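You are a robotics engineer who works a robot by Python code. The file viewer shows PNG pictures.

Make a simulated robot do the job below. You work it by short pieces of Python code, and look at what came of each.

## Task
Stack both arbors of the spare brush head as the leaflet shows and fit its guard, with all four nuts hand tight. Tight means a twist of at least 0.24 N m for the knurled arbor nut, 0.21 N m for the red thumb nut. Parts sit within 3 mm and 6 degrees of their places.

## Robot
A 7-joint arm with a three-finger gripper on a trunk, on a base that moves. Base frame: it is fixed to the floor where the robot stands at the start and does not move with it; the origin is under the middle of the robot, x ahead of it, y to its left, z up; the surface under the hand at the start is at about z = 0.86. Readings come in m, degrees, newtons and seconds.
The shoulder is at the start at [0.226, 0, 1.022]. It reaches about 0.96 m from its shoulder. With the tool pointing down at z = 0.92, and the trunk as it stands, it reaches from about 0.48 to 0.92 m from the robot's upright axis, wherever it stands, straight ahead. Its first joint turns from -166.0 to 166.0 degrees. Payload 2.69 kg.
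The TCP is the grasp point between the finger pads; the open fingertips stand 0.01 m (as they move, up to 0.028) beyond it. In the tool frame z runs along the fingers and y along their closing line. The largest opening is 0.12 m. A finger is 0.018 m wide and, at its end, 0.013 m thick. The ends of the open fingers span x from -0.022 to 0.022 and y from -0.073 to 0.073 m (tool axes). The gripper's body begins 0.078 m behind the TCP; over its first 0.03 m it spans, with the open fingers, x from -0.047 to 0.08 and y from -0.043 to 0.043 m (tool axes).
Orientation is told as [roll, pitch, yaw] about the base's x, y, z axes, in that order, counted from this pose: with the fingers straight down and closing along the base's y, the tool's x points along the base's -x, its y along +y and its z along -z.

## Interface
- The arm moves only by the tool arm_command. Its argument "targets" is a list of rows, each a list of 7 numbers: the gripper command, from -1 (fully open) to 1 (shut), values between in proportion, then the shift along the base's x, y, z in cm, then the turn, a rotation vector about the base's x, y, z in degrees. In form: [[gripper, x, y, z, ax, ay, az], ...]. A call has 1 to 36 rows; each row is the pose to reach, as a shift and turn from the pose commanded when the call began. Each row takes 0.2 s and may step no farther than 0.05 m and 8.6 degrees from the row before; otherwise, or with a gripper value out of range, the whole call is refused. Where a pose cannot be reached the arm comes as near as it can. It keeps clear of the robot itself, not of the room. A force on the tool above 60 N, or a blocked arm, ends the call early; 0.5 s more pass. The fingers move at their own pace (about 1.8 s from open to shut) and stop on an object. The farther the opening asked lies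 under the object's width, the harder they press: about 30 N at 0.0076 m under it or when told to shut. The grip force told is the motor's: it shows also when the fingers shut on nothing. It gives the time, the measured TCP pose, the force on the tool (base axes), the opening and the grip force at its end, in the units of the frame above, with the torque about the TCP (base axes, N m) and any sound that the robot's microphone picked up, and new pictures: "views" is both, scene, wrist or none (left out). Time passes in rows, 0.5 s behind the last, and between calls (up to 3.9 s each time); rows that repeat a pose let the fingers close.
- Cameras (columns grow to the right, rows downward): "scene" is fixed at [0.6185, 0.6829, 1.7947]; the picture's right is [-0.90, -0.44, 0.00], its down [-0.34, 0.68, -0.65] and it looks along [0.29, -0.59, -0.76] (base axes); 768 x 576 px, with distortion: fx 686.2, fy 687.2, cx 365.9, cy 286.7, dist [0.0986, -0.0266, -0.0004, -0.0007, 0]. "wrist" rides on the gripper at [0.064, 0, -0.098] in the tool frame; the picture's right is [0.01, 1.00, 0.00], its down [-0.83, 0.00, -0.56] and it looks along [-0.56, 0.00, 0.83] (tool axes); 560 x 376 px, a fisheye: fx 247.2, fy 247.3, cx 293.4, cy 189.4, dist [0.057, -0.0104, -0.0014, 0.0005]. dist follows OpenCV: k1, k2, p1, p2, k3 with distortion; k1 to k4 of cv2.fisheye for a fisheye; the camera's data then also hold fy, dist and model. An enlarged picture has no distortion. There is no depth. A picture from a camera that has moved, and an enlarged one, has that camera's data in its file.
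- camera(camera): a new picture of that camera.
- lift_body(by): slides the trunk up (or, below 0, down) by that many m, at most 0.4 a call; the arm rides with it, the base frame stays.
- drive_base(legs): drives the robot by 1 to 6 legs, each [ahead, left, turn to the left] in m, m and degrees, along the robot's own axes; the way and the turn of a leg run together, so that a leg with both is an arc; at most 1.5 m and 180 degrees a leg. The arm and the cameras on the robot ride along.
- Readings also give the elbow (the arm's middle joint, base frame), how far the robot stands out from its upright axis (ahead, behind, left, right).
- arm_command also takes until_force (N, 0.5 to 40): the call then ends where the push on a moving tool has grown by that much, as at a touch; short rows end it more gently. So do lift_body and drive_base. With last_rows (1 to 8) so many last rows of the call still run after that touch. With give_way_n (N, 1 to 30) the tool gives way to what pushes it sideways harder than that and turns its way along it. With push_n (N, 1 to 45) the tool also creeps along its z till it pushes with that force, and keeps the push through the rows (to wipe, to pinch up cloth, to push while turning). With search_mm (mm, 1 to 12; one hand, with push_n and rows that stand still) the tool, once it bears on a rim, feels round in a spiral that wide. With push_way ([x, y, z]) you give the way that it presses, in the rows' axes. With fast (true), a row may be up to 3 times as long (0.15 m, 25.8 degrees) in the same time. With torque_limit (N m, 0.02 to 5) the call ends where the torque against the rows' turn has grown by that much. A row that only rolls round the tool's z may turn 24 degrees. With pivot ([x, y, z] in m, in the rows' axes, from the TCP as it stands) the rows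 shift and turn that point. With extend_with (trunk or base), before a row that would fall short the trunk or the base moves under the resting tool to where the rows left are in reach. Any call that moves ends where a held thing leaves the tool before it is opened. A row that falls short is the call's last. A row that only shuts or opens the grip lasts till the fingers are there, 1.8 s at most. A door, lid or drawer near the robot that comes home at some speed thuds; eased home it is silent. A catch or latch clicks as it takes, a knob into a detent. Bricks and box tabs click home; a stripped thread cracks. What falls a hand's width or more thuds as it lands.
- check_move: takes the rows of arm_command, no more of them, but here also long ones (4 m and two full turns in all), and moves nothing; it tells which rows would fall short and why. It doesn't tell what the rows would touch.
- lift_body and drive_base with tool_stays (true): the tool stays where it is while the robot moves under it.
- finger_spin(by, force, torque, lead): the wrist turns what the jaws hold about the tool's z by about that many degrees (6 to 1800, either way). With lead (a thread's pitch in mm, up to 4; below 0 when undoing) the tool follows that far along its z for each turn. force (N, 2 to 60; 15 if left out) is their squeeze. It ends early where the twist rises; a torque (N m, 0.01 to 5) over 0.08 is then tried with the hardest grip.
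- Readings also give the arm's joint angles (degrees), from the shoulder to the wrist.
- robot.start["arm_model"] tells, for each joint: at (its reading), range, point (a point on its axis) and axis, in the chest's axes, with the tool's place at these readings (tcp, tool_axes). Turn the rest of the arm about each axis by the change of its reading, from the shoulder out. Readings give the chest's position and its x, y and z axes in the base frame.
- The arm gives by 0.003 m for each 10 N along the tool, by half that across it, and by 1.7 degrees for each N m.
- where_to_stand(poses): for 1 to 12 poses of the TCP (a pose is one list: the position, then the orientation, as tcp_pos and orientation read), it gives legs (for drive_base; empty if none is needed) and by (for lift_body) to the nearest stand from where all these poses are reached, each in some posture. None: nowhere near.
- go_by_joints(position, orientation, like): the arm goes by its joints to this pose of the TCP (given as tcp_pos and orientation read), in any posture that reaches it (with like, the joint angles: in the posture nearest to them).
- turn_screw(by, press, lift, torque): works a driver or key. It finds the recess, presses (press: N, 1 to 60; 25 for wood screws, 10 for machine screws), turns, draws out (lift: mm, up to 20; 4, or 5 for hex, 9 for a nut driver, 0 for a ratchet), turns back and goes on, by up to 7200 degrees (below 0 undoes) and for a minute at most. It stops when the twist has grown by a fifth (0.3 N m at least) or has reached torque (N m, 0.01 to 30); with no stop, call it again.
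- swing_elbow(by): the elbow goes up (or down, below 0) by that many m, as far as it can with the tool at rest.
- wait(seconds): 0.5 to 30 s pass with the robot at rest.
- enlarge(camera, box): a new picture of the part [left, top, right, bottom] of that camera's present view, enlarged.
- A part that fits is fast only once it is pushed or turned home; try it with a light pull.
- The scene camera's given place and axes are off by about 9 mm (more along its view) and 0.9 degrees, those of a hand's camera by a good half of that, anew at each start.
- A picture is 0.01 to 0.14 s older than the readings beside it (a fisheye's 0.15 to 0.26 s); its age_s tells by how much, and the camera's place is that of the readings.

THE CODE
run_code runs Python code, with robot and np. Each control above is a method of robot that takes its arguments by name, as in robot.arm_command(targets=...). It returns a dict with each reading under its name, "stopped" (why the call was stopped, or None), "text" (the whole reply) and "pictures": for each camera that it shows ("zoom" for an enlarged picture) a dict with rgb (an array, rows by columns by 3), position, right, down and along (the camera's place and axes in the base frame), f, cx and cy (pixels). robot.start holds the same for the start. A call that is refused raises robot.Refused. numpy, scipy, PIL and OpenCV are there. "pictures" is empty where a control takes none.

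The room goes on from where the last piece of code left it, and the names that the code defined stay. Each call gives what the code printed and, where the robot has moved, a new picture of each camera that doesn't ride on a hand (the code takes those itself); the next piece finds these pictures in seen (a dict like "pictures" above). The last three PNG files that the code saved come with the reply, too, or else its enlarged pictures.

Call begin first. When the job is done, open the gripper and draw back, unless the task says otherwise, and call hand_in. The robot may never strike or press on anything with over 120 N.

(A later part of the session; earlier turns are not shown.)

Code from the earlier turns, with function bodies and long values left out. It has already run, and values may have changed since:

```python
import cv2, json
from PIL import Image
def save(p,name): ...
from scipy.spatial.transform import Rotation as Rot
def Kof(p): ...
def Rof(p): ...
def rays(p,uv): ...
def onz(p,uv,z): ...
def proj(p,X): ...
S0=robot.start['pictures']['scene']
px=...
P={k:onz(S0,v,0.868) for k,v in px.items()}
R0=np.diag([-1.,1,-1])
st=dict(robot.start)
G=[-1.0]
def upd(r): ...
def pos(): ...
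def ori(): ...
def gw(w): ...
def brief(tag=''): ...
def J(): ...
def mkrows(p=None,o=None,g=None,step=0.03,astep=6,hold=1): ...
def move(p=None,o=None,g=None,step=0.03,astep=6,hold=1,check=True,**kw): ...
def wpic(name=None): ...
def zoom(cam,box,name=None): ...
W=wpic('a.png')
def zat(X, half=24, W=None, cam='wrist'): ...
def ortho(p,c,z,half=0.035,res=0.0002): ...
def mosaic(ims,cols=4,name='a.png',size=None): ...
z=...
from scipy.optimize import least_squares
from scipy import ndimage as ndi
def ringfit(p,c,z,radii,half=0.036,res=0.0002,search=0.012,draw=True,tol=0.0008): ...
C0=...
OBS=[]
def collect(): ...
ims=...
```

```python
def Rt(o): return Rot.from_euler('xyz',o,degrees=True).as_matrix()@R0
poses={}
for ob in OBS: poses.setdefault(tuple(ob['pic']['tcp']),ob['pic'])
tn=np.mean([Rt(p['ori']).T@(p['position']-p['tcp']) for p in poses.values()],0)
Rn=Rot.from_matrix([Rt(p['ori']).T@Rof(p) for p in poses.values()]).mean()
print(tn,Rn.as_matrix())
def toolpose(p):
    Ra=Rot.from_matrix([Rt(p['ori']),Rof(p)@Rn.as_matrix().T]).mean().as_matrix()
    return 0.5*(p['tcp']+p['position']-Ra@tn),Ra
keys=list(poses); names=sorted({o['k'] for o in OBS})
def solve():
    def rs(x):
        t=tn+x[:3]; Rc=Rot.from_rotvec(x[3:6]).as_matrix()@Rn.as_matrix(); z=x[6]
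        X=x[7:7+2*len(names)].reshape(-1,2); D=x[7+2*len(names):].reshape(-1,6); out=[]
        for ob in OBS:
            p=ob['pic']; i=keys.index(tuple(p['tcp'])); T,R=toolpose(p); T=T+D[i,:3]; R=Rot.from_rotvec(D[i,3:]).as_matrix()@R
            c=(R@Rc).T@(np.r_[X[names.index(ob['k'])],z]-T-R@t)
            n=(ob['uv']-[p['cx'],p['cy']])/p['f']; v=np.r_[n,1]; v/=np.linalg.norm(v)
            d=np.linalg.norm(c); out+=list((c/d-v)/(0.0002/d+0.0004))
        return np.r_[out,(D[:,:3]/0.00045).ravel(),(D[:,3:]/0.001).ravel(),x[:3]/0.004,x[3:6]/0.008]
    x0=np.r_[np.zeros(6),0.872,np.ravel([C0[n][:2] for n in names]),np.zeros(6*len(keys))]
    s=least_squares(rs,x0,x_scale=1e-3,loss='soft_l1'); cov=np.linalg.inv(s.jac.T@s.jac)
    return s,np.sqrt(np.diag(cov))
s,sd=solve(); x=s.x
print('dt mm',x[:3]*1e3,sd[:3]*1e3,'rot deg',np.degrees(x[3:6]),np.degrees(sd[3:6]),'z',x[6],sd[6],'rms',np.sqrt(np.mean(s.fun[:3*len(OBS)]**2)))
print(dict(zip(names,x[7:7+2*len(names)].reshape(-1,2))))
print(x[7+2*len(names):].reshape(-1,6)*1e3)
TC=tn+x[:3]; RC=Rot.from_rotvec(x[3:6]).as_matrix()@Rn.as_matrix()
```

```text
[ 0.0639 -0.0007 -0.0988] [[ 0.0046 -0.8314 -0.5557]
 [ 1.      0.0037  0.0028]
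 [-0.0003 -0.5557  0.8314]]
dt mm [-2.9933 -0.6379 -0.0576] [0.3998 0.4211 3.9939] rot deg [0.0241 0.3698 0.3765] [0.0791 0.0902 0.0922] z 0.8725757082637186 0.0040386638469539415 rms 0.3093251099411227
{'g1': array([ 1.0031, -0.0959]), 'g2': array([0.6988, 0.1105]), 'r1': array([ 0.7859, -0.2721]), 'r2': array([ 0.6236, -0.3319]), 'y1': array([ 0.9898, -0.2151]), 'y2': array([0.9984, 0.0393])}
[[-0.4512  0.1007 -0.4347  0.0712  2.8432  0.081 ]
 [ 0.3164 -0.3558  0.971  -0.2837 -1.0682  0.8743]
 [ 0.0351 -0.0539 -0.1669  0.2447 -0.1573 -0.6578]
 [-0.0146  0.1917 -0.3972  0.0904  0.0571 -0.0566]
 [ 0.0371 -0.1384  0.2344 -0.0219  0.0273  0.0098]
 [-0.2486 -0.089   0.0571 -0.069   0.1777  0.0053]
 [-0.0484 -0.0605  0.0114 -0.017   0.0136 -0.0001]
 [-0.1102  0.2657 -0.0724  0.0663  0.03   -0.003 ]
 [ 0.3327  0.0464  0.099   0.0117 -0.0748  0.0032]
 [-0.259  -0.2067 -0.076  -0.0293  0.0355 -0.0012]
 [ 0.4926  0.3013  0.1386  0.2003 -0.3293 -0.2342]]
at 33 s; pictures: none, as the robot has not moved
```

```python
CMD=dict(p=pos(),R=ori())
def mkrows(p=None,o=None,g=None,step=0.03,astep=6,hold=1):
    if g is not None: G[0]=g
    d=np.zeros(3) if p is None else np.array(p,float)-CMD['p']
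    rv=np.zeros(3) if o is None else (Rot.from_euler('xyz',o,degrees=True)*CMD['R'].inv()).as_rotvec(degrees=True)
    n=max(1,int(np.ceil(max(np.linalg.norm(d)/step,np.linalg.norm(rv)/astep)-1e-6)))
    n=min(n,36-hold)
    rows=[[G[0],*(d*100*i/n),*(rv*i/n)] for i in range(1,n+1)]
    rows+= [rows[-1]]*hold
    return [[float(x) for x in r] for r in rows]
def resync(R=True):
    CMD['p']=pos()
    if R: CMD['R']=ori()
def move(p=None,o=None,g=None,step=0.03,astep=6,hold=1,check=True,gain=0.3,**kw):
    g0=G[0]; rows=mkrows(p,o,g,step,astep,hold)
    if check:
        t=robot.check_move(targets=rows)['text']
        if 'every row is in reach' not in t: G[0]=g0; raise RuntimeError(t)
    r=upd(robot.arm_command(targets=rows,**kw))
    if r['stopped'] or 'push_n' in kw or 'give_way_n' in kw:
        resync(False)
        if (ori()*CMD['R'].inv()).magnitude()>np.radians(1): CMD['R']=ori()
        if not kw: print('STOPPED',r['text']); raise RuntimeError(r['stopped'])
    else:
        CMD['p']=CMD['p']+np.array(rows[-1][1:4])/100; CMD['R']=Rot.from_rotvec(rows[-1][4:],degrees=True)*CMD['R']
        if np.linalg.norm(st['force'])<3:
            e=pos()-CMD['p']
            if np.linalg.norm(e)>0.003: print('pose error',e)
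            CMD['p']=CMD['p']+gain*e
            CMD['R']=Rot.from_rotvec(gain*(ori()*CMD['R'].inv()).as_rotvec())*CMD['R']
    return r
def rel(d,**kw): return move(CMD['p']+np.array(d,float),**kw)
def grip(w,hold=1):
    g=gw(w); G[0]=g
    return upd(robot.arm_command(targets=[[g,0,0,0,0,0,0]]*(1+hold)))
def touch(dz,f=4,step=0.001,**kw):
    return rel([0,0,-dz],step=step,until_force=f,hold=0,**kw)
move([0.65,-0.21,0.93],[0,0,-11]); brief()
move([0.65,-0.21,0.885],[0,0,-11],until_force=5); brief()
r=touch(0.025); print(r['text'])
upd(robot.wait(seconds=1)); brief()
rel([0,0,0.03]); brief()
```

```text
t 34.3 p [ 0.6518 -0.2085  0.9282] o [-0.4, 0.0, -11.2] F [0.6, 0.1, -0.2] T [0.03, -0.02, -0.01] w 0.12 gf 0.2 stop None
 t 36.5 p [ 0.65   -0.2097  0.8849] o [-0.1, 0.0, -11.1] F [0.1, -0.8, -0.2] T [0.01, 0.01, 0.03] w 0.12 gf 0.0 stop None
time_s: 40.7
tcp_pos: [0.6498, -0.2118, 0.8692]
orientation: [0.0, 0.0, -11.1]
force: [-0.1, -0.3, 0.5]
wrist_torque: [0.02, 0.0, 0.0]
width: 0.12
grip_force: 0.2
joint angles: [81.1, 98.1, -83.6, 107.9, -80.3, 93.6, -141.3]
elbow: [0.3151, -0.3473, 1.0769]
joints allow a turn about the tool's z of: [200.0, -30.0]
trunk travel left (down, up): [-0.6, 0.014]
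robot x, y, heading: [0.0004, -0.0021, 0.1]
stands out: [0.699, 0.306, 0.306, 0.415]
chest position: [0.126, -0.0002, 1.0227]
chest axes: [[1.0, 0.0, 0.0], [0.0, 1.0, 0.0], [0.0, 0.0, 1.0]]
stopped in row 18: the force on the tool changed by as much as was asked; the commanded pose now lies on the row's line, as far along as the tool got
 t 41.7 p [ 0.6498 -0.2118  0.8692] o [0.0, 0.0, -11.1] F [-0.1, -0.4, 0.5] T [0.03, 0.0, 0.03] w 0.12 gf 0.2 stop None
 t 42.5 p [ 0.6499 -0.2108  0.9003] o [0.0, 0.0, -11.1] F [-0.3, 0.1, -0.1] T [0.01, 0.01, -0.01] w 0.12 gf 0.0 stop None
at 42 s; pictures: scene
```

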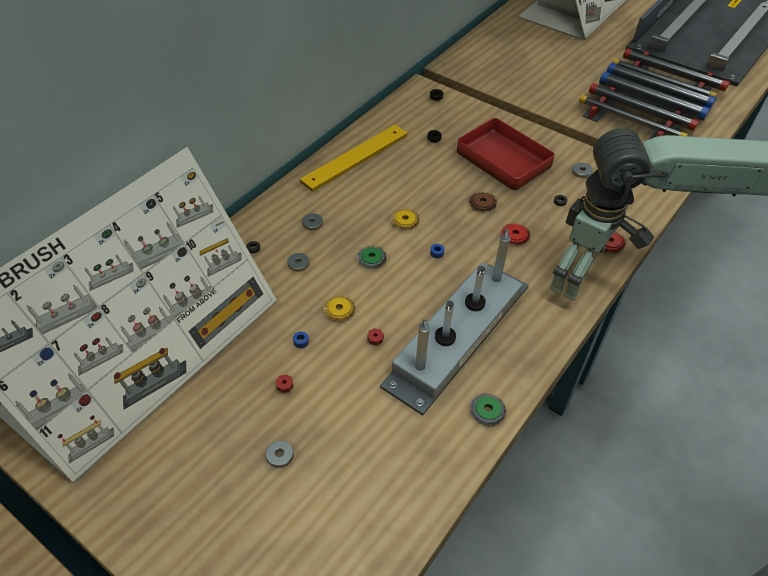

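```python
def move(p=None,o=None,g=None,step=0.03,astep=6,hold=1,check=True,gain=0.3,**kw):
    g0=G[0]; rows=mkrows(p,o,g,step,astep,hold)
    if check:
        t=robot.check_move(targets=rows)['text']
        if 'every row is in reach' not in t: G[0]=g0; raise RuntimeError(t)
    r=upd(robot.arm_command(targets=rows,**kw)); d=np.array(rows[-1][1:4])/100
    if r['stopped'] or 'push_n' in kw or 'give_way_n' in kw:
        if r['stopped'] and "on the row's line" in r['stopped'] and np.linalg.norm(d)>1e-4 and 'push_n' not in kw and 'give_way_n' not in kw:
            f=(pos()-CMD['p'])@d/(d@d); CMD['p']=CMD['p']+f*d; CMD['R']=Rot.from_rotvec(f*np.array(rows[-1][4:]),degrees=True)*CMD['R']
            if np.linalg.norm(pos()-CMD['p'])>0.003: resync(False)
        else: resync(False)
        if (ori()*CMD['R'].inv()).magnitude()>np.radians(1): CMD['R']=ori()
        if not kw: print('STOPPED',r['text']); raise RuntimeError(r['stopped'])
    else:
        CMD['p']=CMD['p']+d; CMD['R']=Rot.from_rotvec(rows[-1][4:],degrees=True)*CMD['R']
        if np.linalg.norm(st['force'])<3:
            e=pos()-CMD['p']
            if np.linalg.norm(e)>0.004: print('pose error',e)
            CMD['p']=CMD['p']+gain*e
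            CMD['R']=Rot.from_rotvec(gain*(ori()*CMD['R'].inv()).as_rotvec())*CMD['R']
    return r
def brief(tag=''):
    print(tag,'t',st['time_s'],'p',pos(),'o',st['orientation'],'F',st['force'],'T',st['wrist_torque'],'w',st['width'],'gf',st['grip_force'],'stop',(st['stopped'] or '')[:60])
for w in [0.075,0.055,0.04,0.025,0.005]:
    move([0.65,-0.21,0.896],[0,0,-11]); grip(w); brief('pre')
    r=touch(0.02,step=0.0008); brief(w)
    rel([0,0,0.01])
grip(0.04); wpic('a.png')
```

```text
pre t 44.1 p [ 0.6506 -0.2084  0.8966] o [0.1, -0.2, -11.1] F [-0.2, 0.5, -0.4] T [0.03, 0.01, 0.02] w 0.0747 gf 0.1 stop 
0.075 t 48.3 p [ 0.648  -0.2087  0.8851] o [0.1, -0.2, -11.1] F [0.1, -0.4, 0.7] T [-0.02, 0.02, -0.02] w 0.0747 gf 0.0 stop stopped in row 18: the force on the tool changed by as much 
pre t 50.2 p [ 0.6491 -0.2099  0.895 ] o [0.1, -0.2, -11.1] F [0.6, -0.2, 0.8] T [0.03, 0.02, -0.01] w 0.0547 gf 0.1 stop 
0.055 t 53.6 p [ 0.6506 -0.2092  0.8879] o [0.1, -0.2, -11.1] F [0.3, 0.1, 0.5] T [-0.06, 0.03, 0.01] w 0.0547 gf 0.0 stop stopped in row 14: the force on the tool changed by as much 
pre t 55.6 p [ 0.6507 -0.2104  0.8968] o [0.1, -0.3, -10.6] F [-0.7, 0.4, -0.9] T [-0.01, 0.0, 0.0] w 0.0399 gf 0.1 stop 
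0.04 t 58.7 p [ 0.6513 -0.211   0.8884] o [0.0, -0.3, -10.6] F [0.9, -0.1, 0.7] T [-0.03, 0.0, -0.02] w 0.0399 gf 0.1 stop stopped in row 13: the force on the tool changed by as much 
pre t 61.0 p [ 0.6499 -0.2112  0.8968] o [0.0, 0.0, -11.1] F [0.1, -0.6, 0.0] T [-0.01, 0.0, 0.02] w 0.0247 gf 0.0 stop 
0.025 t 64.3 p [ 0.6506 -0.2107  0.8879] o [0.0, -0.1, -11.1] F [-1.2, -0.1, 0.0] T [0.01, 0.01, -0.01] w 0.0247 gf 0.1 stop stopped in row 14: the force on the tool changed by as much 
pre t 66.3 p [ 0.6493 -0.2101  0.8954] o [0.0, 0.0, -11.1] F [0.4, -0.5, 0.8] T [0.03, -0.03, -0.02] w 0.0061 gf 0.0 stop 
0.005 t 69.8 p [ 0.6503 -0.2095  0.8872] o [0.0, -0.1, -11.1] F [0.5, -0.4, 0.3] T [0.0, -0.03, -0.04] w 0.0061 gf 0.2 stop stopped in row 15: the force on the tool changed by as much
at 72 s; pictures: scene, a.png
```

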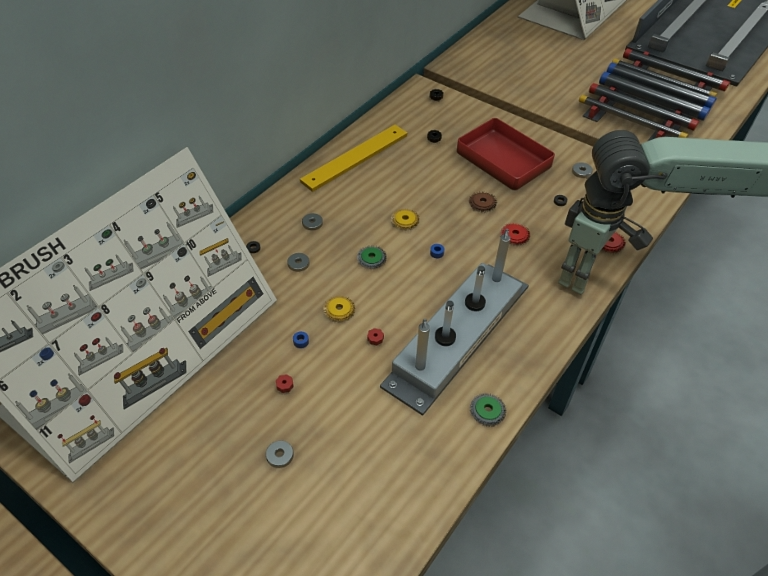

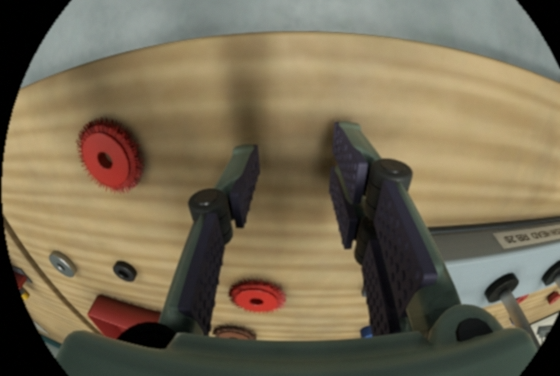

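```python
def cal(p,usecmd=True):
    T,R=toolpose(p)
    if usecmd and np.linalg.norm(CMD['p']-T)<0.002: T=0.65*T+0.35*CMD['p']
    q=dict(p); q['T']=T; q['R']=R; q['position']=T+R@TC; M=R@RC; q['right'],q['down'],q['along']=M[:,0],M[:,1],M[:,2]; return q
def cz(X,size=0.045,W=None):
    W=W or wpic(); d=np.linalg.norm(np.array(X)-W['position'])
    z=zat(X,max(247*size/d,20),cal(W)); return None if z is None else cal(z)
HV=[]
Hd=dict(pa=[0.817,0.105],a1=[0.803,0.036],a2=[0.787,-0.055],pb=[0.772,-0.125])
grip(0.12)
move([0.65,-0.21,1.04],[0,0,-11])
for p,o in [([0.75,-0.05,1.04],[0,0,-11]),([0.76,0.06,1.04],[0,0,-11]),([0.84,-0.04,1.04],[0,0,-190]),([0.86,0.04,1.04],[0,0,-190])]:
    move(p,o); W=wpic(); HV.append({k:cz([*c,0.975],0.03,W) for k,c in Hd.items()}); HV[-1]['W']=cal(W)
mosaic([v[k]['rgb'] for v in HV for k in Hd],4,size=300)
```

```text
at 85 s; pictures: scene, a.png
```

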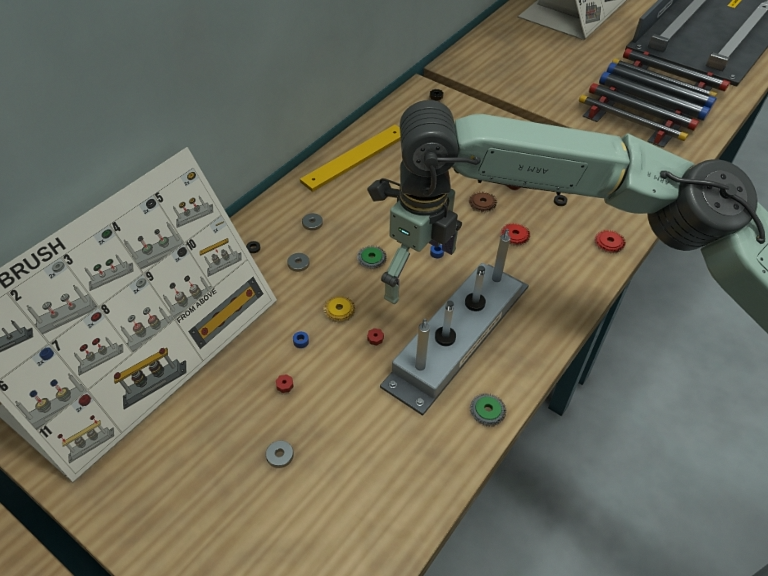

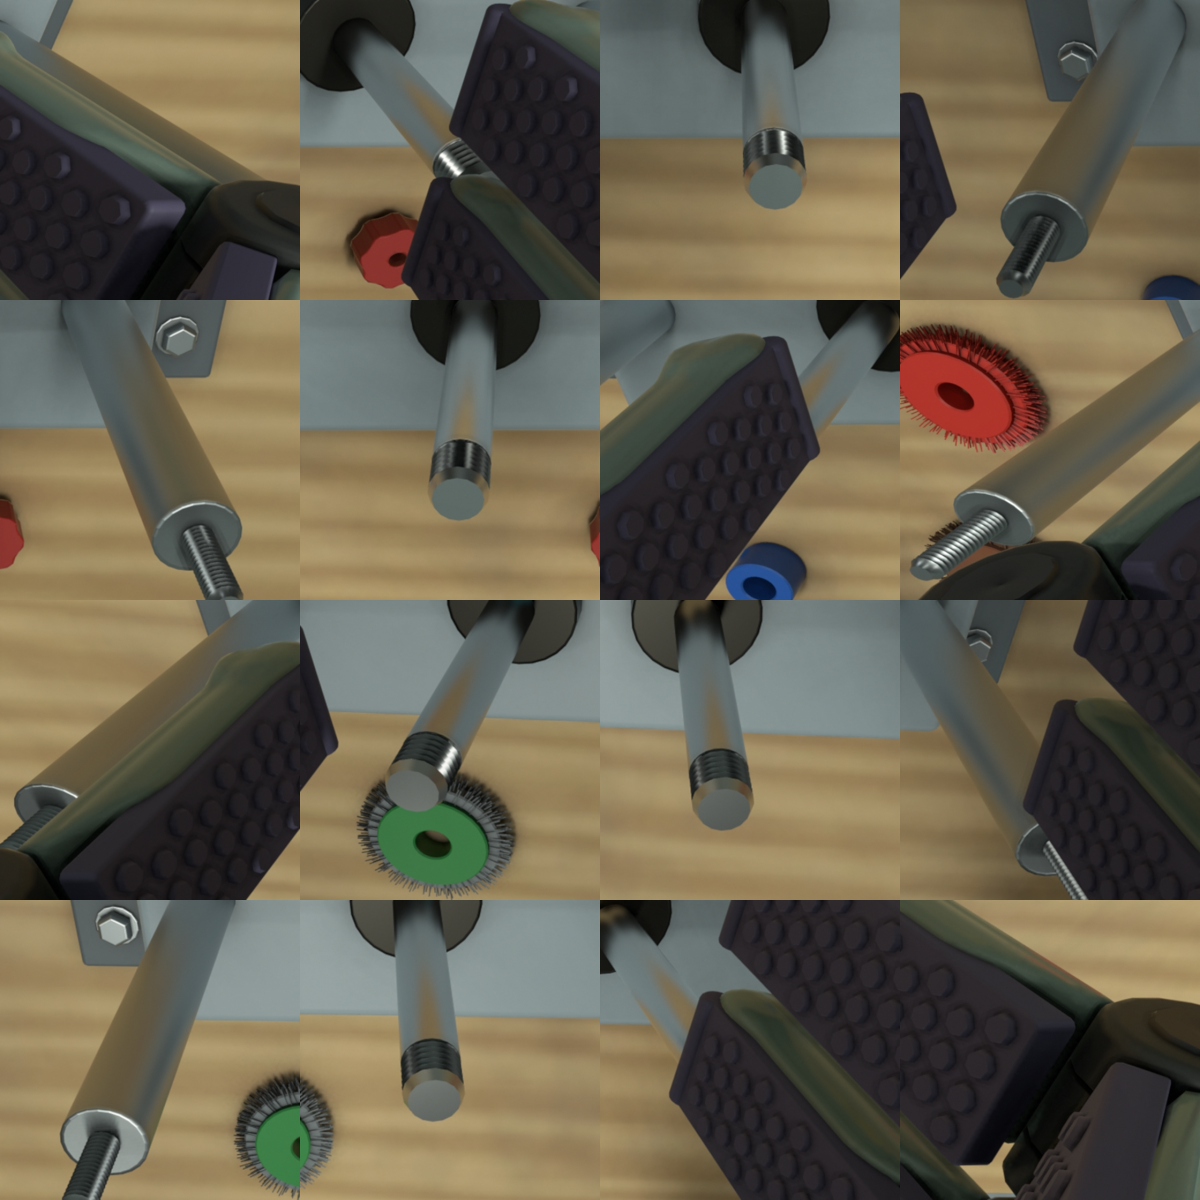

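```python
def tri(obs):
    A=np.zeros((3,3)); b=np.zeros(3); L=[]
    for p,uv in obs:
        d=rays(p,uv)[0]; M=np.eye(3)-np.outer(d,d); A+=M; b+=M@p['position']; L.append((M,p['position']))
    X=np.linalg.solve(A,b); return X,np.array([np.linalg.norm(M@(X-o)) for M,o in L])*1e3
def mo(x,y):
    i,j=int(y//300),int(x//300); return (HV[i][list(Hd)[j]],((x-300*j+.5)*560/300-.5,(y-300*i+.5)*560/300-.5))
print('a1',tri([mo(458,499),mo(417,791),mo(434,1100)]))
print('a2',tri([mo(775,186),mo(723,809)]))
print('pa sh',tri([mo(197,535),mo(105,1141)]))
print('pb sh',tri([mo(1044,226),mo(994,518),mo(1048,849)]))
print('pb top',tri([mo(1013,284),mo(926,569)]))
ims=[]
for i,k in [(1,'a1'),(2,'a1'),(3,'a1'),(0,'a2'),(2,'a2')]:
    c=dict(a1=tri([mo(458,499),mo(417,791),mo(434,1100)])[0],a2=tri([mo(775,186),mo(723,809)])[0])[k]
    C,rr,inl,im=ringfit(HV[i][k],c,c[2],[0.0048],half=0.012,res=0.00008,search=0.002,tol=0.0004); print(k,C,rr*2,inl); ims.append(im)
mosaic(ims,5,size=240)
save(HV[0]['W'],'b.png')
```

```text
a1 (array([0.8041, 0.039 , 0.9914]), array([0.614 , 0.6993, 0.8341]))
a2 (array([ 0.7856, -0.0493,  0.9918]), array([0.7223, 0.7223]))
pa sh (array([0.8172, 0.1079, 1.0036]), array([0.0343, 0.0343]))
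pb sh (array([ 0.7711, -0.1158,  1.0061]), array([1.5788, 0.668 , 1.4592]))
pb top (array([ 0.7727, -0.119 ,  1.0207]), array([0.3399, 0.3399]))
a1 [0.804  0.0383 0.9914] [0.01] 1.0
a1 [0.8051 0.0396 0.9914] [0.0099] 0.9444444444444444
a1 [0.8033 0.0397 0.9914] [0.0098] 0.9027777777777778
a2 [ 0.7858 -0.05    0.9918] [0.0099] 0.9444444444444444
a2 [ 0.7855 -0.0486  0.9918] [0.0099] 0.9027777777777778
at 85 s; pictures: a.png, b.png
```

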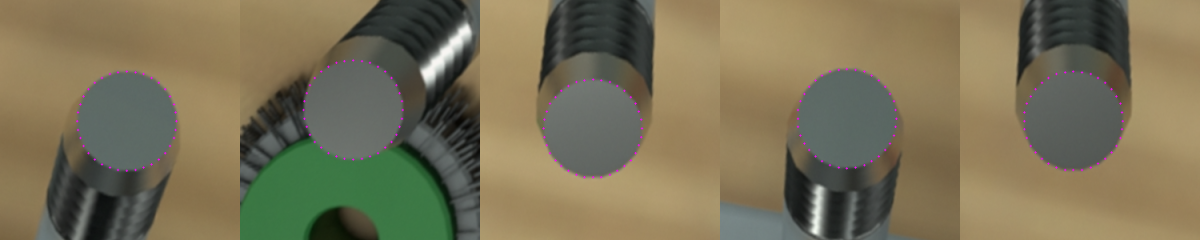

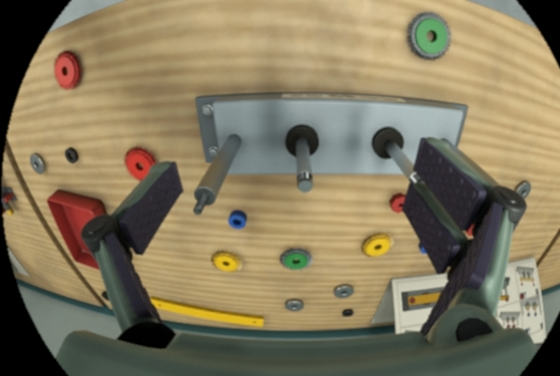

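```python
A=dict(a1=np.array([0.8041,0.0390]),a2=np.array([0.7856,-0.0493]),pa=np.array([0.8184,0.1075]),pb=np.array([0.7712,-0.1178])); ZT=0.9915; YAW=-11.8
for k in A: Hd[k]=list(A[k])
TC=TC+np.array([0,0.0005,0])
# collars: draw predicted circles for several heights
ims=[]
for i,k in [(0,'a2'),(2,'a2'),(1,'a1'),(3,'a1')]:
    p=HV[i][k]; im=p['rgb'].copy(); th=np.linspace(0,6.28,60)
    for z,col in [(0.905,(255,0,0)),(0.915,(0,255,0))]:
        for u in proj(p,np.c_[A[k][0]+0.016*np.cos(th),A[k][1]+0.016*np.sin(th),z+0*th]): cv2.circle(im,(int(u[0]),int(u[1])),1,col,-1)
    ims.append(im[:280])
mosaic(ims,2,'b.png')
move([0.86,0.04,1.07]); move([0.70,0.2,1.07],[0,0,-64]); grip(0.065); J()
u=proj(S0,pos()+[0,0,0.04]); z=zoom('scene',[u[0]-110,u[1]-110,u[0]+110,u[1]+110]); im=z['rgb'].copy()
R=Rt(st['orientation'])
for y in (-0.062,0.062):
    for zz in np.arange(-0.1,0.03,0.01):
        q=proj(z,pos()+R@[0,y,zz]-[0.006,0.016,0]); cv2.circle(im,(int(q[0]),int(q[1])),2,(255,0,255),-1)
Image.fromarray(im).save('a.png')
```

```text
J [23.7, 115.4, -74.6, 82.8, -65.7, 106.9, -50.1] elbow [0.5365, -0.0972, 1.1907] base [0.0004, -0.0021, 0.1] chest [0.1267, -0.0009, 1.0237]
at 92 s; pictures: scene, b.png, a.png
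```

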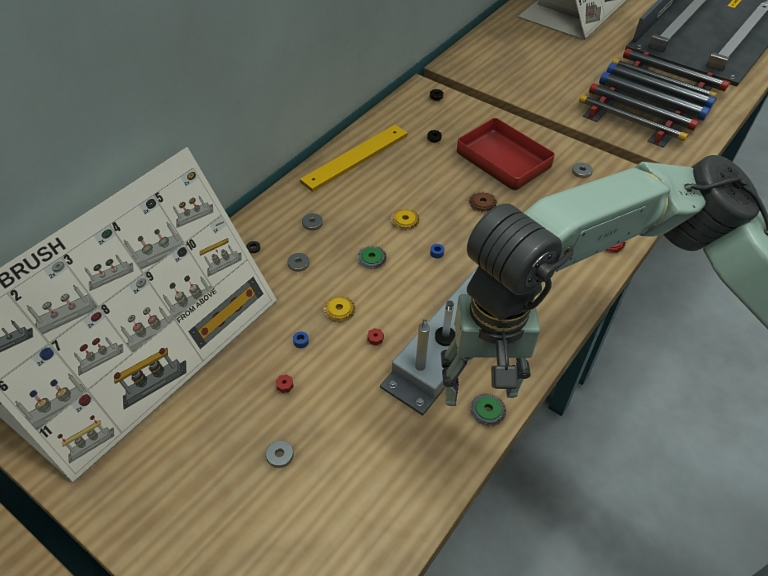

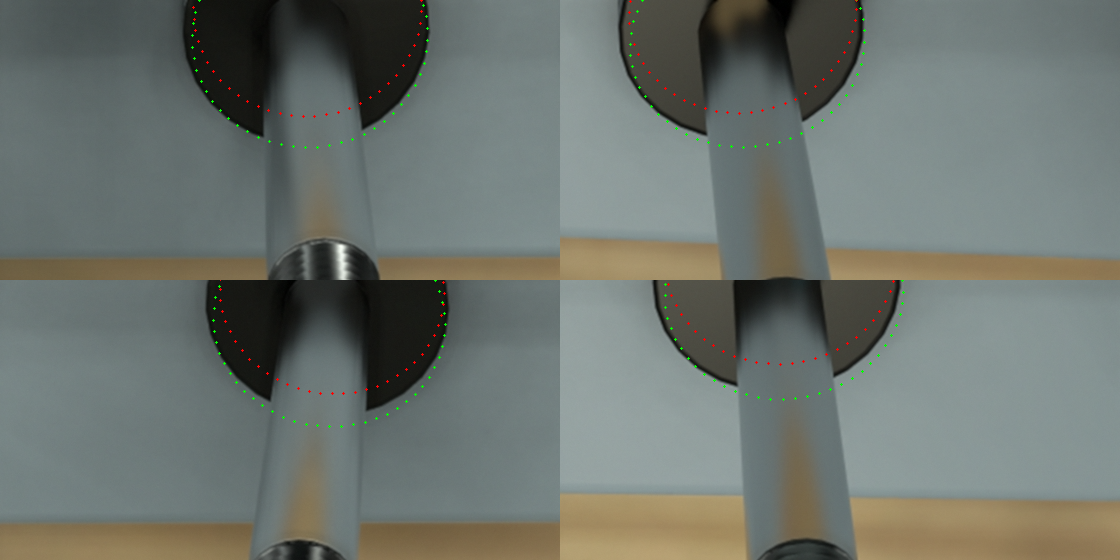

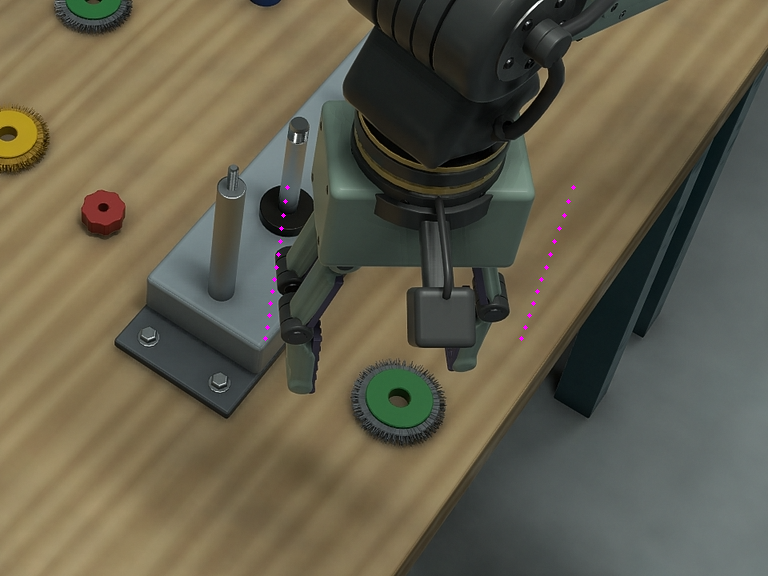

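```python
def drive(legs,**kw):
    r=upd(robot.drive_base(legs=legs,**kw)); resync(); brief('drive'); J(); return r
move([0.62,-0.05,1.08],[0,0,YAW])
r=drive([[0.22,-0.06,0]]); print(r['text'])
def seetop(k,z=None,r=0.005):
    c=np.r_[A[k],z or ZT]; zz=cz(c,0.02)
    C,rr,inl,im=ringfit(zz,c,c[2],[r],half=0.012,res=0.00008,search=0.004,tol=0.0004); print('top',k,C,'d',(C[:2]-A[k])*1e3,rr*2,round(inl,2)); return C,inl,im
ims=[]
for k in ['a2','a1']:
    move([*(A[k]-[0.02,0]),1.07],[0,0,YAW]); ims.append(seetop(k)[2])
mosaic(ims,2)
```

```text
drive t 96.7 p [ 0.8401 -0.1092  1.0801] o [0.0, 0.4, -11.6] F [0.4, 0.3, -0.4] T [0.0, -0.02, 0.01] w 0.0645 gf 0.1 stop 
J [65.4, 111.1, -59.7, 104.7, -59.5, 111.5, -117.4] elbow [0.6128, -0.347, 1.1693] base [0.2223, -0.0589, -0.3] chest [0.3447, -0.0599, 1.0219]
time_s: 96.7
tcp_pos: [0.8401, -0.1092, 1.0801]
orientation: [0.0, 0.4, -11.6]
force: [0.4, 0.3, -0.4]
wrist_torque: [0.0, -0.02, 0.01]
width: 0.0645
grip_force: 0.1
joint angles: [65.4, 111.1, -59.7, 104.7, -59.5, 111.5, -117.4]
elbow: [0.6128, -0.347, 1.1693]
trunk travel left (down, up): [-0.599, 0.014]
robot x, y, heading: [0.2223, -0.0589, -0.3]
stands out: [0.673, 0.306, 0.306, 0.356]
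chest position: [0.3447, -0.0599, 1.0219]
chest axes: [[1.0, 0.0001, -0.0002], [-0.0001, 1.0, 0.0], [0.0002, 0.0, 1.0]]
top a2 [ 0.7857 -0.0484  0.9915] d [0.117 0.891] [0.0099] 0.97
top a1 [0.803  0.039  0.9915] d [-1.0502  0.0099] [0.0099] 0.97
at 99 s; pictures: scene, a.png
```

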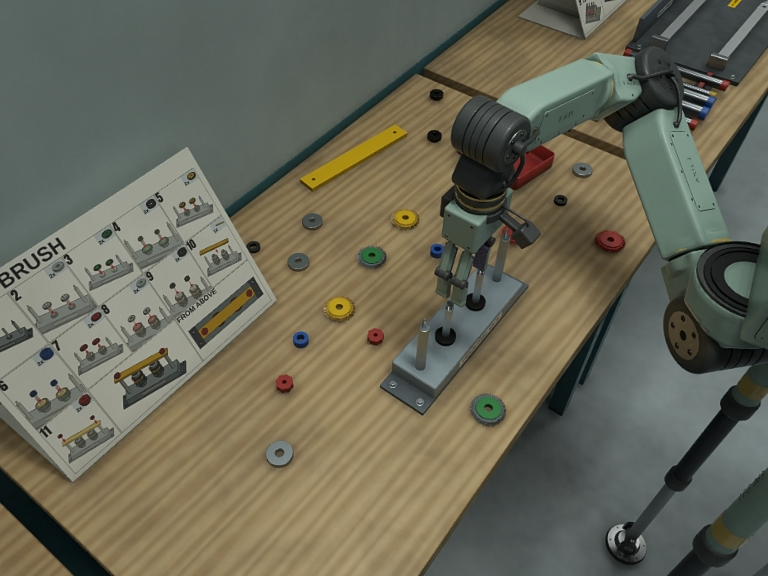

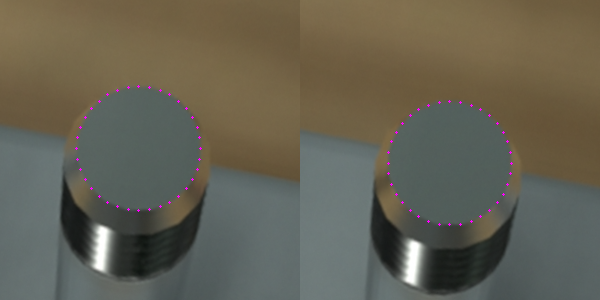

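```python
print(onz(S0,(627,545),0.0))
# correct scene camera with known points
known=dict(g1=[1.0031,-0.0959],g2=[0.6988,0.1105],r1=[0.7859,-0.2721],r2=[0.6236,-0.3319],y1=[0.9898,-0.2151],y2=[0.9984,0.0393])
def scal(x,p=None):
    q=dict(p or S0); M=Rot.from_rotvec(x[3:]).as_matrix()@Rof(q); q['position']=q['position']+x[:3]; q['right'],q['down'],q['along']=M.T; return q
X=np.array([[*v,0.872] for v in known.values()]+[[*A['a1'],ZT],[*A['a2'],ZT]]); uv=[]
for c in X[:6]:
    c0=c-[0.005,0.015,0]; z=zat(c0,30,S0,'scene'); C,rr,inl,im=ringfit(z,c0,c0[2],[0.0066,0.020]); uv.append(proj(S0,C)); print(C,inl)
uv+=[(449.3,303.5),(481,268.5)]
wt=np.r_[np.ones(6),0.3,0.3][:,None]
s=least_squares(lambda x:np.r_[((proj(scal(x),X)-uv)*wt).ravel()/0.4,x[:3]/0.009,x[3:]/0.015],np.zeros(6),x_scale=0.01,loss='soft_l1'); SX=s.x; print(SX,s.fun[:16]*0.4)
SC=scal(SX)
P={k:onz(SC,v,0.869) for k,v in px.items()}
for k in P: print(k,P[k])
ZS=1.075
def above(xy,z,yaw=YAW,g=None):
    if CMD['p'][2]<ZS-0.003: move([*CMD['p'][:2],ZS])
    move([xy[0],xy[1],ZS],[0,0,yaw],g=g,step=0.04,astep=8)
    if z<ZS: move([xy[0],xy[1],z],[0,0,yaw])
above(P['w3'],0.93,g=gw(0.06)); brief(); J()
z=cz([*P['w3'][:2],0.868],0.035); C,rr,inl,im=ringfit(z,P['w3'],0.868,[0.0065,0.020],search=0.008); print(C,rr*2,inl); mosaic([im,cv2.resize(z['rgb'],im.shape[:2])],2)
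```

```text
[ 0.319 -0.222 -0.   ]
[ 0.9969 -0.1067  0.872 ] 0.9236111111111112
[0.6949 0.1038 0.872 ] 0.7013888888888888
[ 0.7842 -0.2879  0.872 ] 0.20833333333333334
[ 0.6144 -0.3396  0.872 ] 0.5833333333333334
[ 0.9826 -0.2264  0.872 ] 0.9444444444444444
[0.9935 0.029  0.872 ] 0.9375
[-0.0017  0.0007  0.0056  0.0067  0.0008  0.0107] [-0.0961 -0.0547 -0.0125  0.0651  1.9616  3.0379 -0.2936 -0.2852 -0.0762 -0.0996 -0.0272  0.0663  0.0154 -0.356   0.1932 -0.2205]
w1 [ 1.1495 -0.1293  0.869 ]
w2 [ 1.12  -0.026  0.869]
w3 [0.9473 0.3183 0.869 ]
w4 [ 0.7256 -0.5096  0.869 ]
g1 [ 1.0047 -0.0985  0.869 ]
g2 [0.7001 0.1077 0.869 ]
y1 [ 0.9917 -0.2184  0.869 ]
y2 [0.9997 0.0377 0.869 ]
r1 [ 0.7866 -0.2752  0.869 ]
r2 [ 0.6241 -0.3354  0.869 ]
brown [ 0.8735 -0.3319  0.869 ]
b1 [ 0.9027 -0.1685  0.869 ]
b2 [1.0254 0.124  0.869 ]
k1 [ 1.2132 -0.0187  0.869 ]
k2 [ 0.738  -0.4022  0.869 ]
n1 [ 1.1008 -0.6277  0.869 ]
n2 [ 1.0435 -0.4835  0.869 ]
t1 [0.9171 0.0612 0.869 ]
t2 [1.0046 0.2093 0.869 ]
gh1 [ 1.2059 -0.2321  0.869 ]
gh2 [ 1.1238 -0.4513  0.869 ]
 t 103.7 p [0.9464 0.3172 0.9302] o [-0.2, 0.0, -12.2] F [0.7, 0.2, 0.4] T [0.03, -0.03, 0.02] w 0.0598 gf 0.0 stop 
J [-3.4, 106.1, -91.2, 65.5, -74.9, 95.6, -98.4] elbow [0.7909, -0.0024, 1.1231] base [0.2202, -0.058, -0.2] chest [0.3466, -0.0598, 1.0226]
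[0.9466 0.3195 0.868 ] [0.0143 0.0399] 0.7916666666666666
at 104 s; pictures: scene, a.png
```

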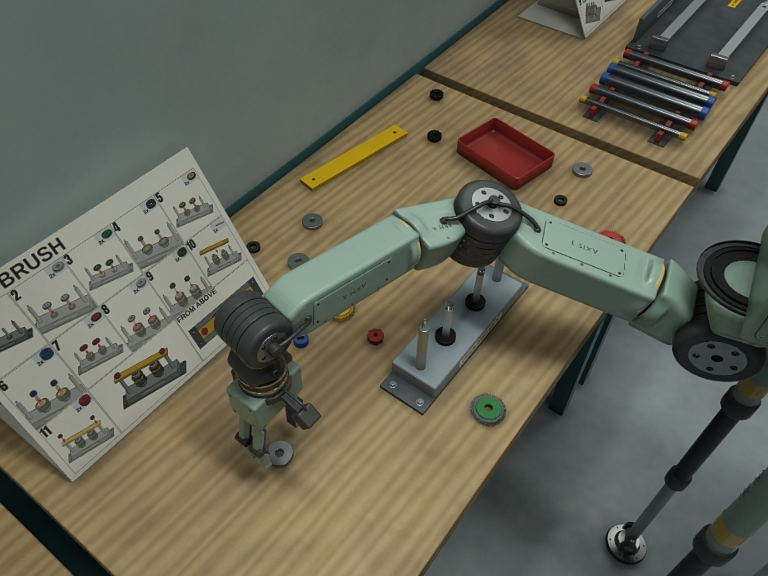

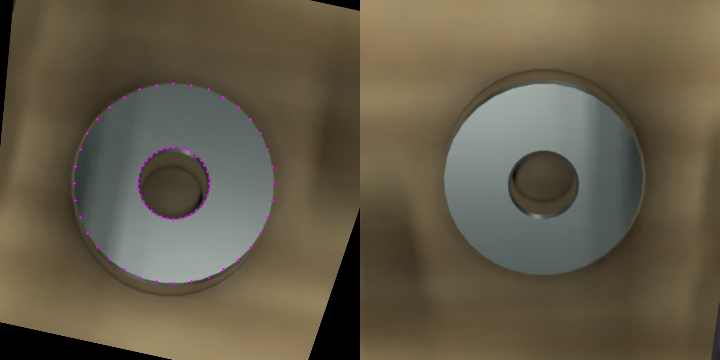

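```python
def segd(p,a,b):
    t=np.clip((p-a)@(b-a)/((b-a)@(b-a)),0,1); return np.linalg.norm(p-a-t*(b-a))
def clear():
    sh=np.array(st['chest position'])+0.1*np.array(st['chest axes'][0]); el=np.array(st['elbow']); wr=pos()+[0,0,0.235]
    tops=[np.r_[A['pa'],1.021],np.r_[A['pb'],1.021],np.r_[A['a1'],ZT],np.r_[A['a2'],ZT]]
    d=min(min(segd(t,sh,el),segd(t,el,wr)) for t in tops); print('arm axis to pins %.3f'%d,'elbow',el); return d
clear()
r=upd(robot.swing_elbow(by=0.07)); print(r['text']); clear()
z=cz([*C[:2],0.868],0.035); C,rr,inl,im=ringfit(z,C,0.868,[0.007,0.020],search=0.008); print(C,rr*2,inl)
move([C[0],C[1],0.90],[0,0,YAW]); clear()
move([C[0],C[1],0.8895],step=0.003,until_force=4); brief(); clear()
def inhand(radii,ztool,name=None,search=0.008,tol=0.0008):
    # centre of the held part's top face, in the tool frame (top face at tool z = ztool)
    W=wpic(); Wt=dict(W); F=np.diag([-1.,1,-1])
    def totool(p):
        q=dict(p); q['position']=F@TC; M=F@RC; q['right'],q['down'],q['along']=M.T; return q
    c=np.array([0,0,-ztool]); z=zat(c,247*(max(radii)+0.012)/0.13,totool(W)); z=totool(z)
    C,rr,inl,im=ringfit(z,c,c[2],radii,half=max(radii)*1.05+search+0.003,res=0.00015,search=search,tol=tol)
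    print('in hand (fwd,left) mm',C[:2]*1e3,'dia',rr*2e3,'inl %.2f'%inl)
    return C[:2],im,z
o,im0,z=inhand([0.007,0.020],0.0215)
grip(0.032,2); brief()
o,im1,z=inhand([0.007,0.020],0.0215)
rel([0,0,0.03],step=0.01); brief()
o,im2,z=inhand([0.007,0.020],0.0215); mosaic([im0,im1,im2],3); save(z,'b.png')
```

```text
arm axis to pins 0.117 elbow [ 0.7909 -0.0024  1.1231]
time_s: 104.8
tcp_pos: [0.946, 0.3177, 0.93]
orientation: [0.1, -0.1, -11.6]
force: [0.2, -0.7, 0.4]
wrist_torque: [0.0, -0.01, -0.01]
width: 0.0598
grip_force: 0.1
joint angles: [-7.5, 121.2, -117.2, 65.5, -50.3, 81.8, -106.0]
elbow: [0.7574, 0.0124, 1.1952]
trunk travel left (down, up): [-0.599, 0.014]
robot x, y, heading: [0.2202, -0.058, -0.2]
stands out: [0.776, 0.306, 0.431, 0.306]
chest position: [0.3454, -0.059, 1.0209]
chest axes: [[1.0, 0.0001, 0.0002], [-0.0001, 1.0, -0.0001], [-0.0002, 0.0001, 1.0]]
arm axis to pins 0.164 elbow [0.7574 0.0124 1.1952]
[0.9476 0.3195 0.868 ] [0.0143 0.0399] 0.8888888888888888
arm axis to pins 0.138 elbow [0.7731 0.0073 1.1704]
 t 107.0 p [0.9483 0.3198 0.8899] o [0.1, 0.0, -11.7] F [0.6, 0.2, -0.3] T [0.01, -0.01, 0.03] w 0.0598 gf 0.1 stop 
arm axis to pins 0.117 elbow [ 0.7801 -0.0022  1.1429]
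in hand (fwd,left) mm [0.3145 0.6218] dia [14.4348 40.3606] inl 0.82
 t 108.3 p [0.9483 0.3198 0.8898] o [0.1, 0.0, -11.7] F [0.3, 0.3, 0.7] T [0.04, 0.01, 0.01] w 0.0397 gf 21.4 stop 
in hand (fwd,left) mm [0.3485 0.4582] dia [14.4066 40.2226] inl 0.81
 t 109.3 p [0.9484 0.3198 0.9184] o [0.1, 0.0, -11.7] F [0.0, -0.3, -0.6] T [-0.01, 0.0, -0.01] w 0.0397 gf 21.3 stop 
in hand (fwd,left) mm [0.3741 0.4696] dia [14.4588 40.2583] inl 0.57
at 109 s; pictures: scene, a.png, b.png
```

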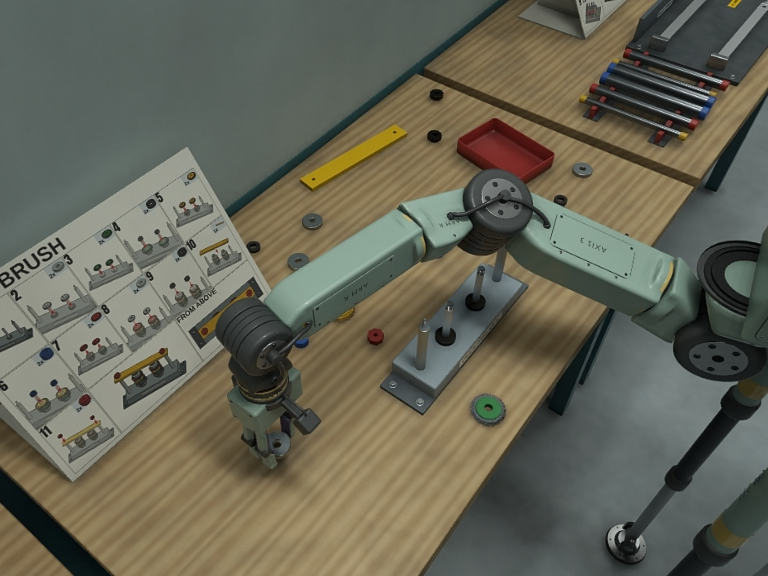

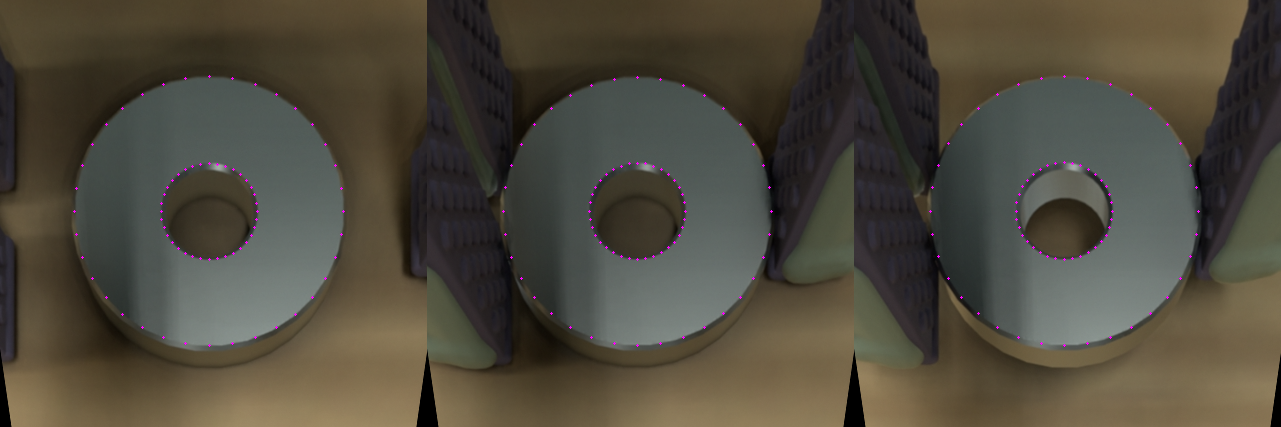

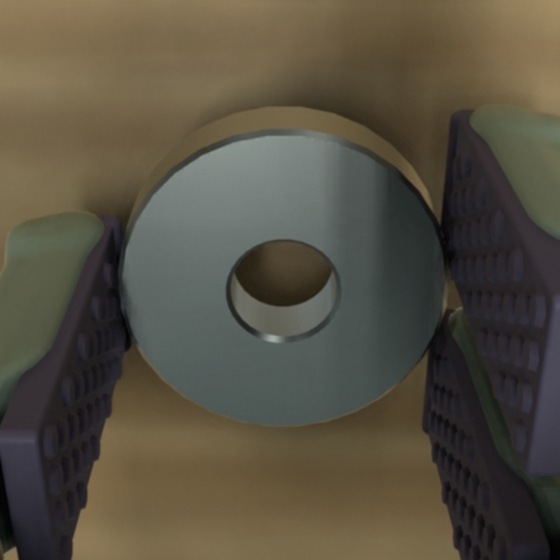

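```python
def Rz(yaw): a=np.radians(yaw); return np.array([[np.cos(a),-np.sin(a)],[np.sin(a),np.cos(a)]])
H=dict(o=o,drop=0.0295)   # held part: offset in the tool, TCP height over the part's underside
AOBS={k:[A[k].copy()] for k in A}
def sight(k,rad,yaw=YAW,ztop=ZT,r=0.005):
    xy=A[k]+Rz(yaw)@[rad+0.004,0]
    above(xy,ztop+H['drop']+0.022,yaw)
    C,inl,im=seetop(k,ztop,r)
    if inl<0.6 or np.linalg.norm(C[:2]-A[k])>0.003: Image.fromarray(im).save('a.png'); raise RuntimeError('top not seen')
    AOBS[k].append(C[:2]); 
    tgt=0.5*C[:2]+0.5*np.mean(AOBS[k],0)
    xy=tgt-Rz(yaw)@H['o']
    move([*xy,ztop+H['drop']+0.005],[0,0,yaw],step=0.01,gain=0.15); brief('over')
    return im
im=sight('a1',0.02); clear()
o2,im2,z=inhand([0.007,0.020],0.0215); save(z,'b.png')
r=touch(0.018,f=4,step=0.001,gain=0); brief('in')
o2,im2,z=inhand([0.007,0.020],0.0215); save(z,'c.png')
```

```text
top a1 [0.8024 0.0397 0.9915] d [-1.7163  0.7068] [0.0097] 0.99
over t 115.4 p [0.8014 0.0393 1.0266] o [0.0, 0.2, -12.1] F [0.4, 0.0, -1.5] T [-0.01, 0.03, -0.02] w 0.0397 gf 21.5 stop 
arm axis to pins 0.192 elbow [ 0.6874 -0.2907  1.1662]
in hand (fwd,left) mm [0.382 0.461] dia [14.3493 40.233 ] inl 0.74
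in t 118.2 p [0.8027 0.04   1.0173] o [0.1, 0.1, -12.0] F [0.4, -0.5, -0.7] T [-0.01, -0.01, -0.02] w 0.0392 gf 20.9 stop stopped in row 12: the force on the tool changed by as much 
in hand (fwd,left) mm [0.7635 0.4968] dia [14.2269 41.4595] inl 0.44
at 118 s; pictures: scene, b.png, c.png
```

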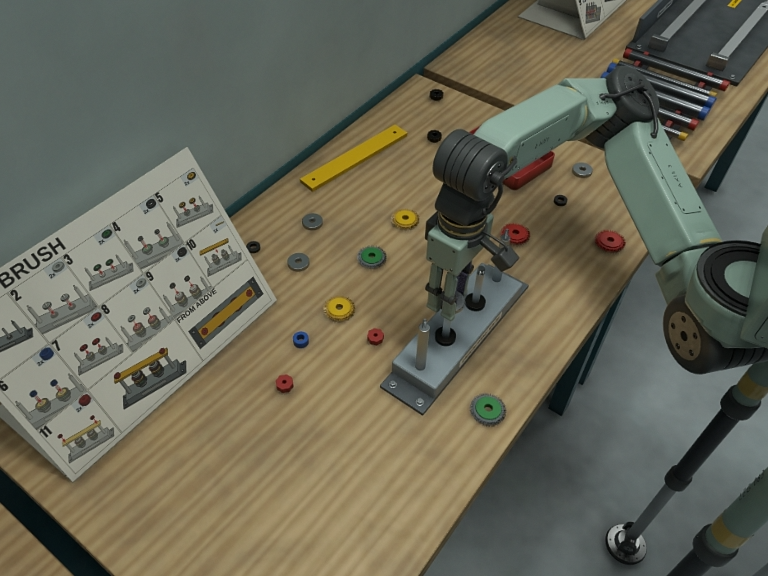

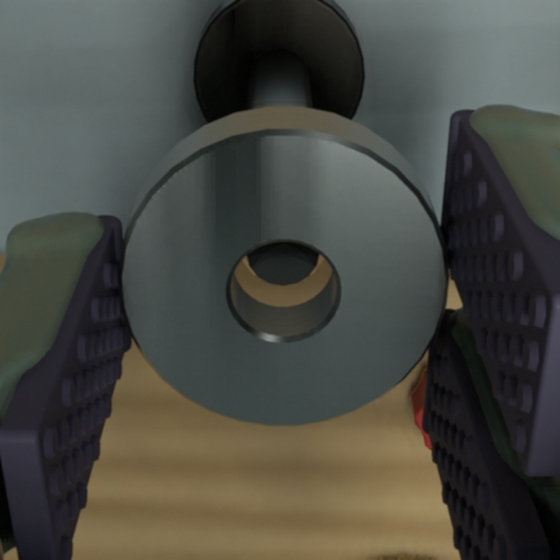

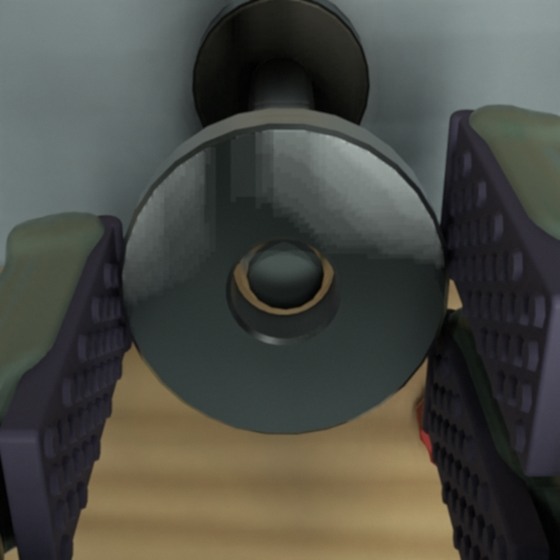

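```python
for zt in (0.0258,0.028):
    o3,im3,z=inhand([0.005],zt,search=0.003,tol=0.0004)
save(z,'a.png'); Image.fromarray(im3).save('b.png'); print(CMD['p'],cal(wpic(),False)['T'])
```

```text
in hand (fwd,left) mm [0.4908 0.7415] dia [9.3462] inl 0.64
in hand (fwd,left) mm [1.5625 0.7811] dia [9.5398] inl 0.65
[0.8022 0.0392 1.0173] [0.8022 0.0388 1.0179]
at 118 s; pictures: a.png, b.png
```

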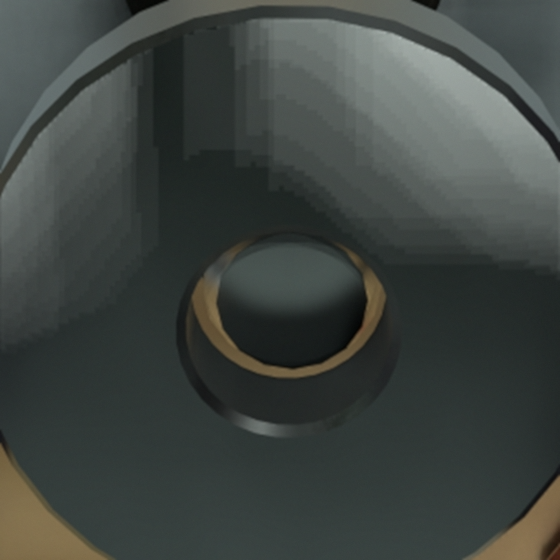

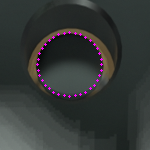

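```python
rel([*(Rz(YAW)@[0.0011,0.0003]),0],gain=0); brief()
r=touch(0.012,f=5,step=0.001,gain=0); brief('in')
o2,im2,z=inhand([0.007,0.020],0.0215); save(z,'c.png')
```

```text
t 118.7 p [0.8029 0.0387 1.0195] o [0.1, 0.1, -12.0] F [0.1, -0.1, -0.4] T [0.01, 0.0, -0.01] w 0.0392 gf 20.8 stop 
in t 121.5 p [0.8045 0.0385 1.0066] o [0.1, 0.0, -12.0] F [2.3, 0.0, 1.0] T [0.03, -0.05, -0.01] w 0.0392 gf 20.9 stop 
in hand (fwd,left) mm [0.779  0.4627] dia [14.1577 41.8373] inl 0.32
at 122 s; pictures: scene, c.png
```

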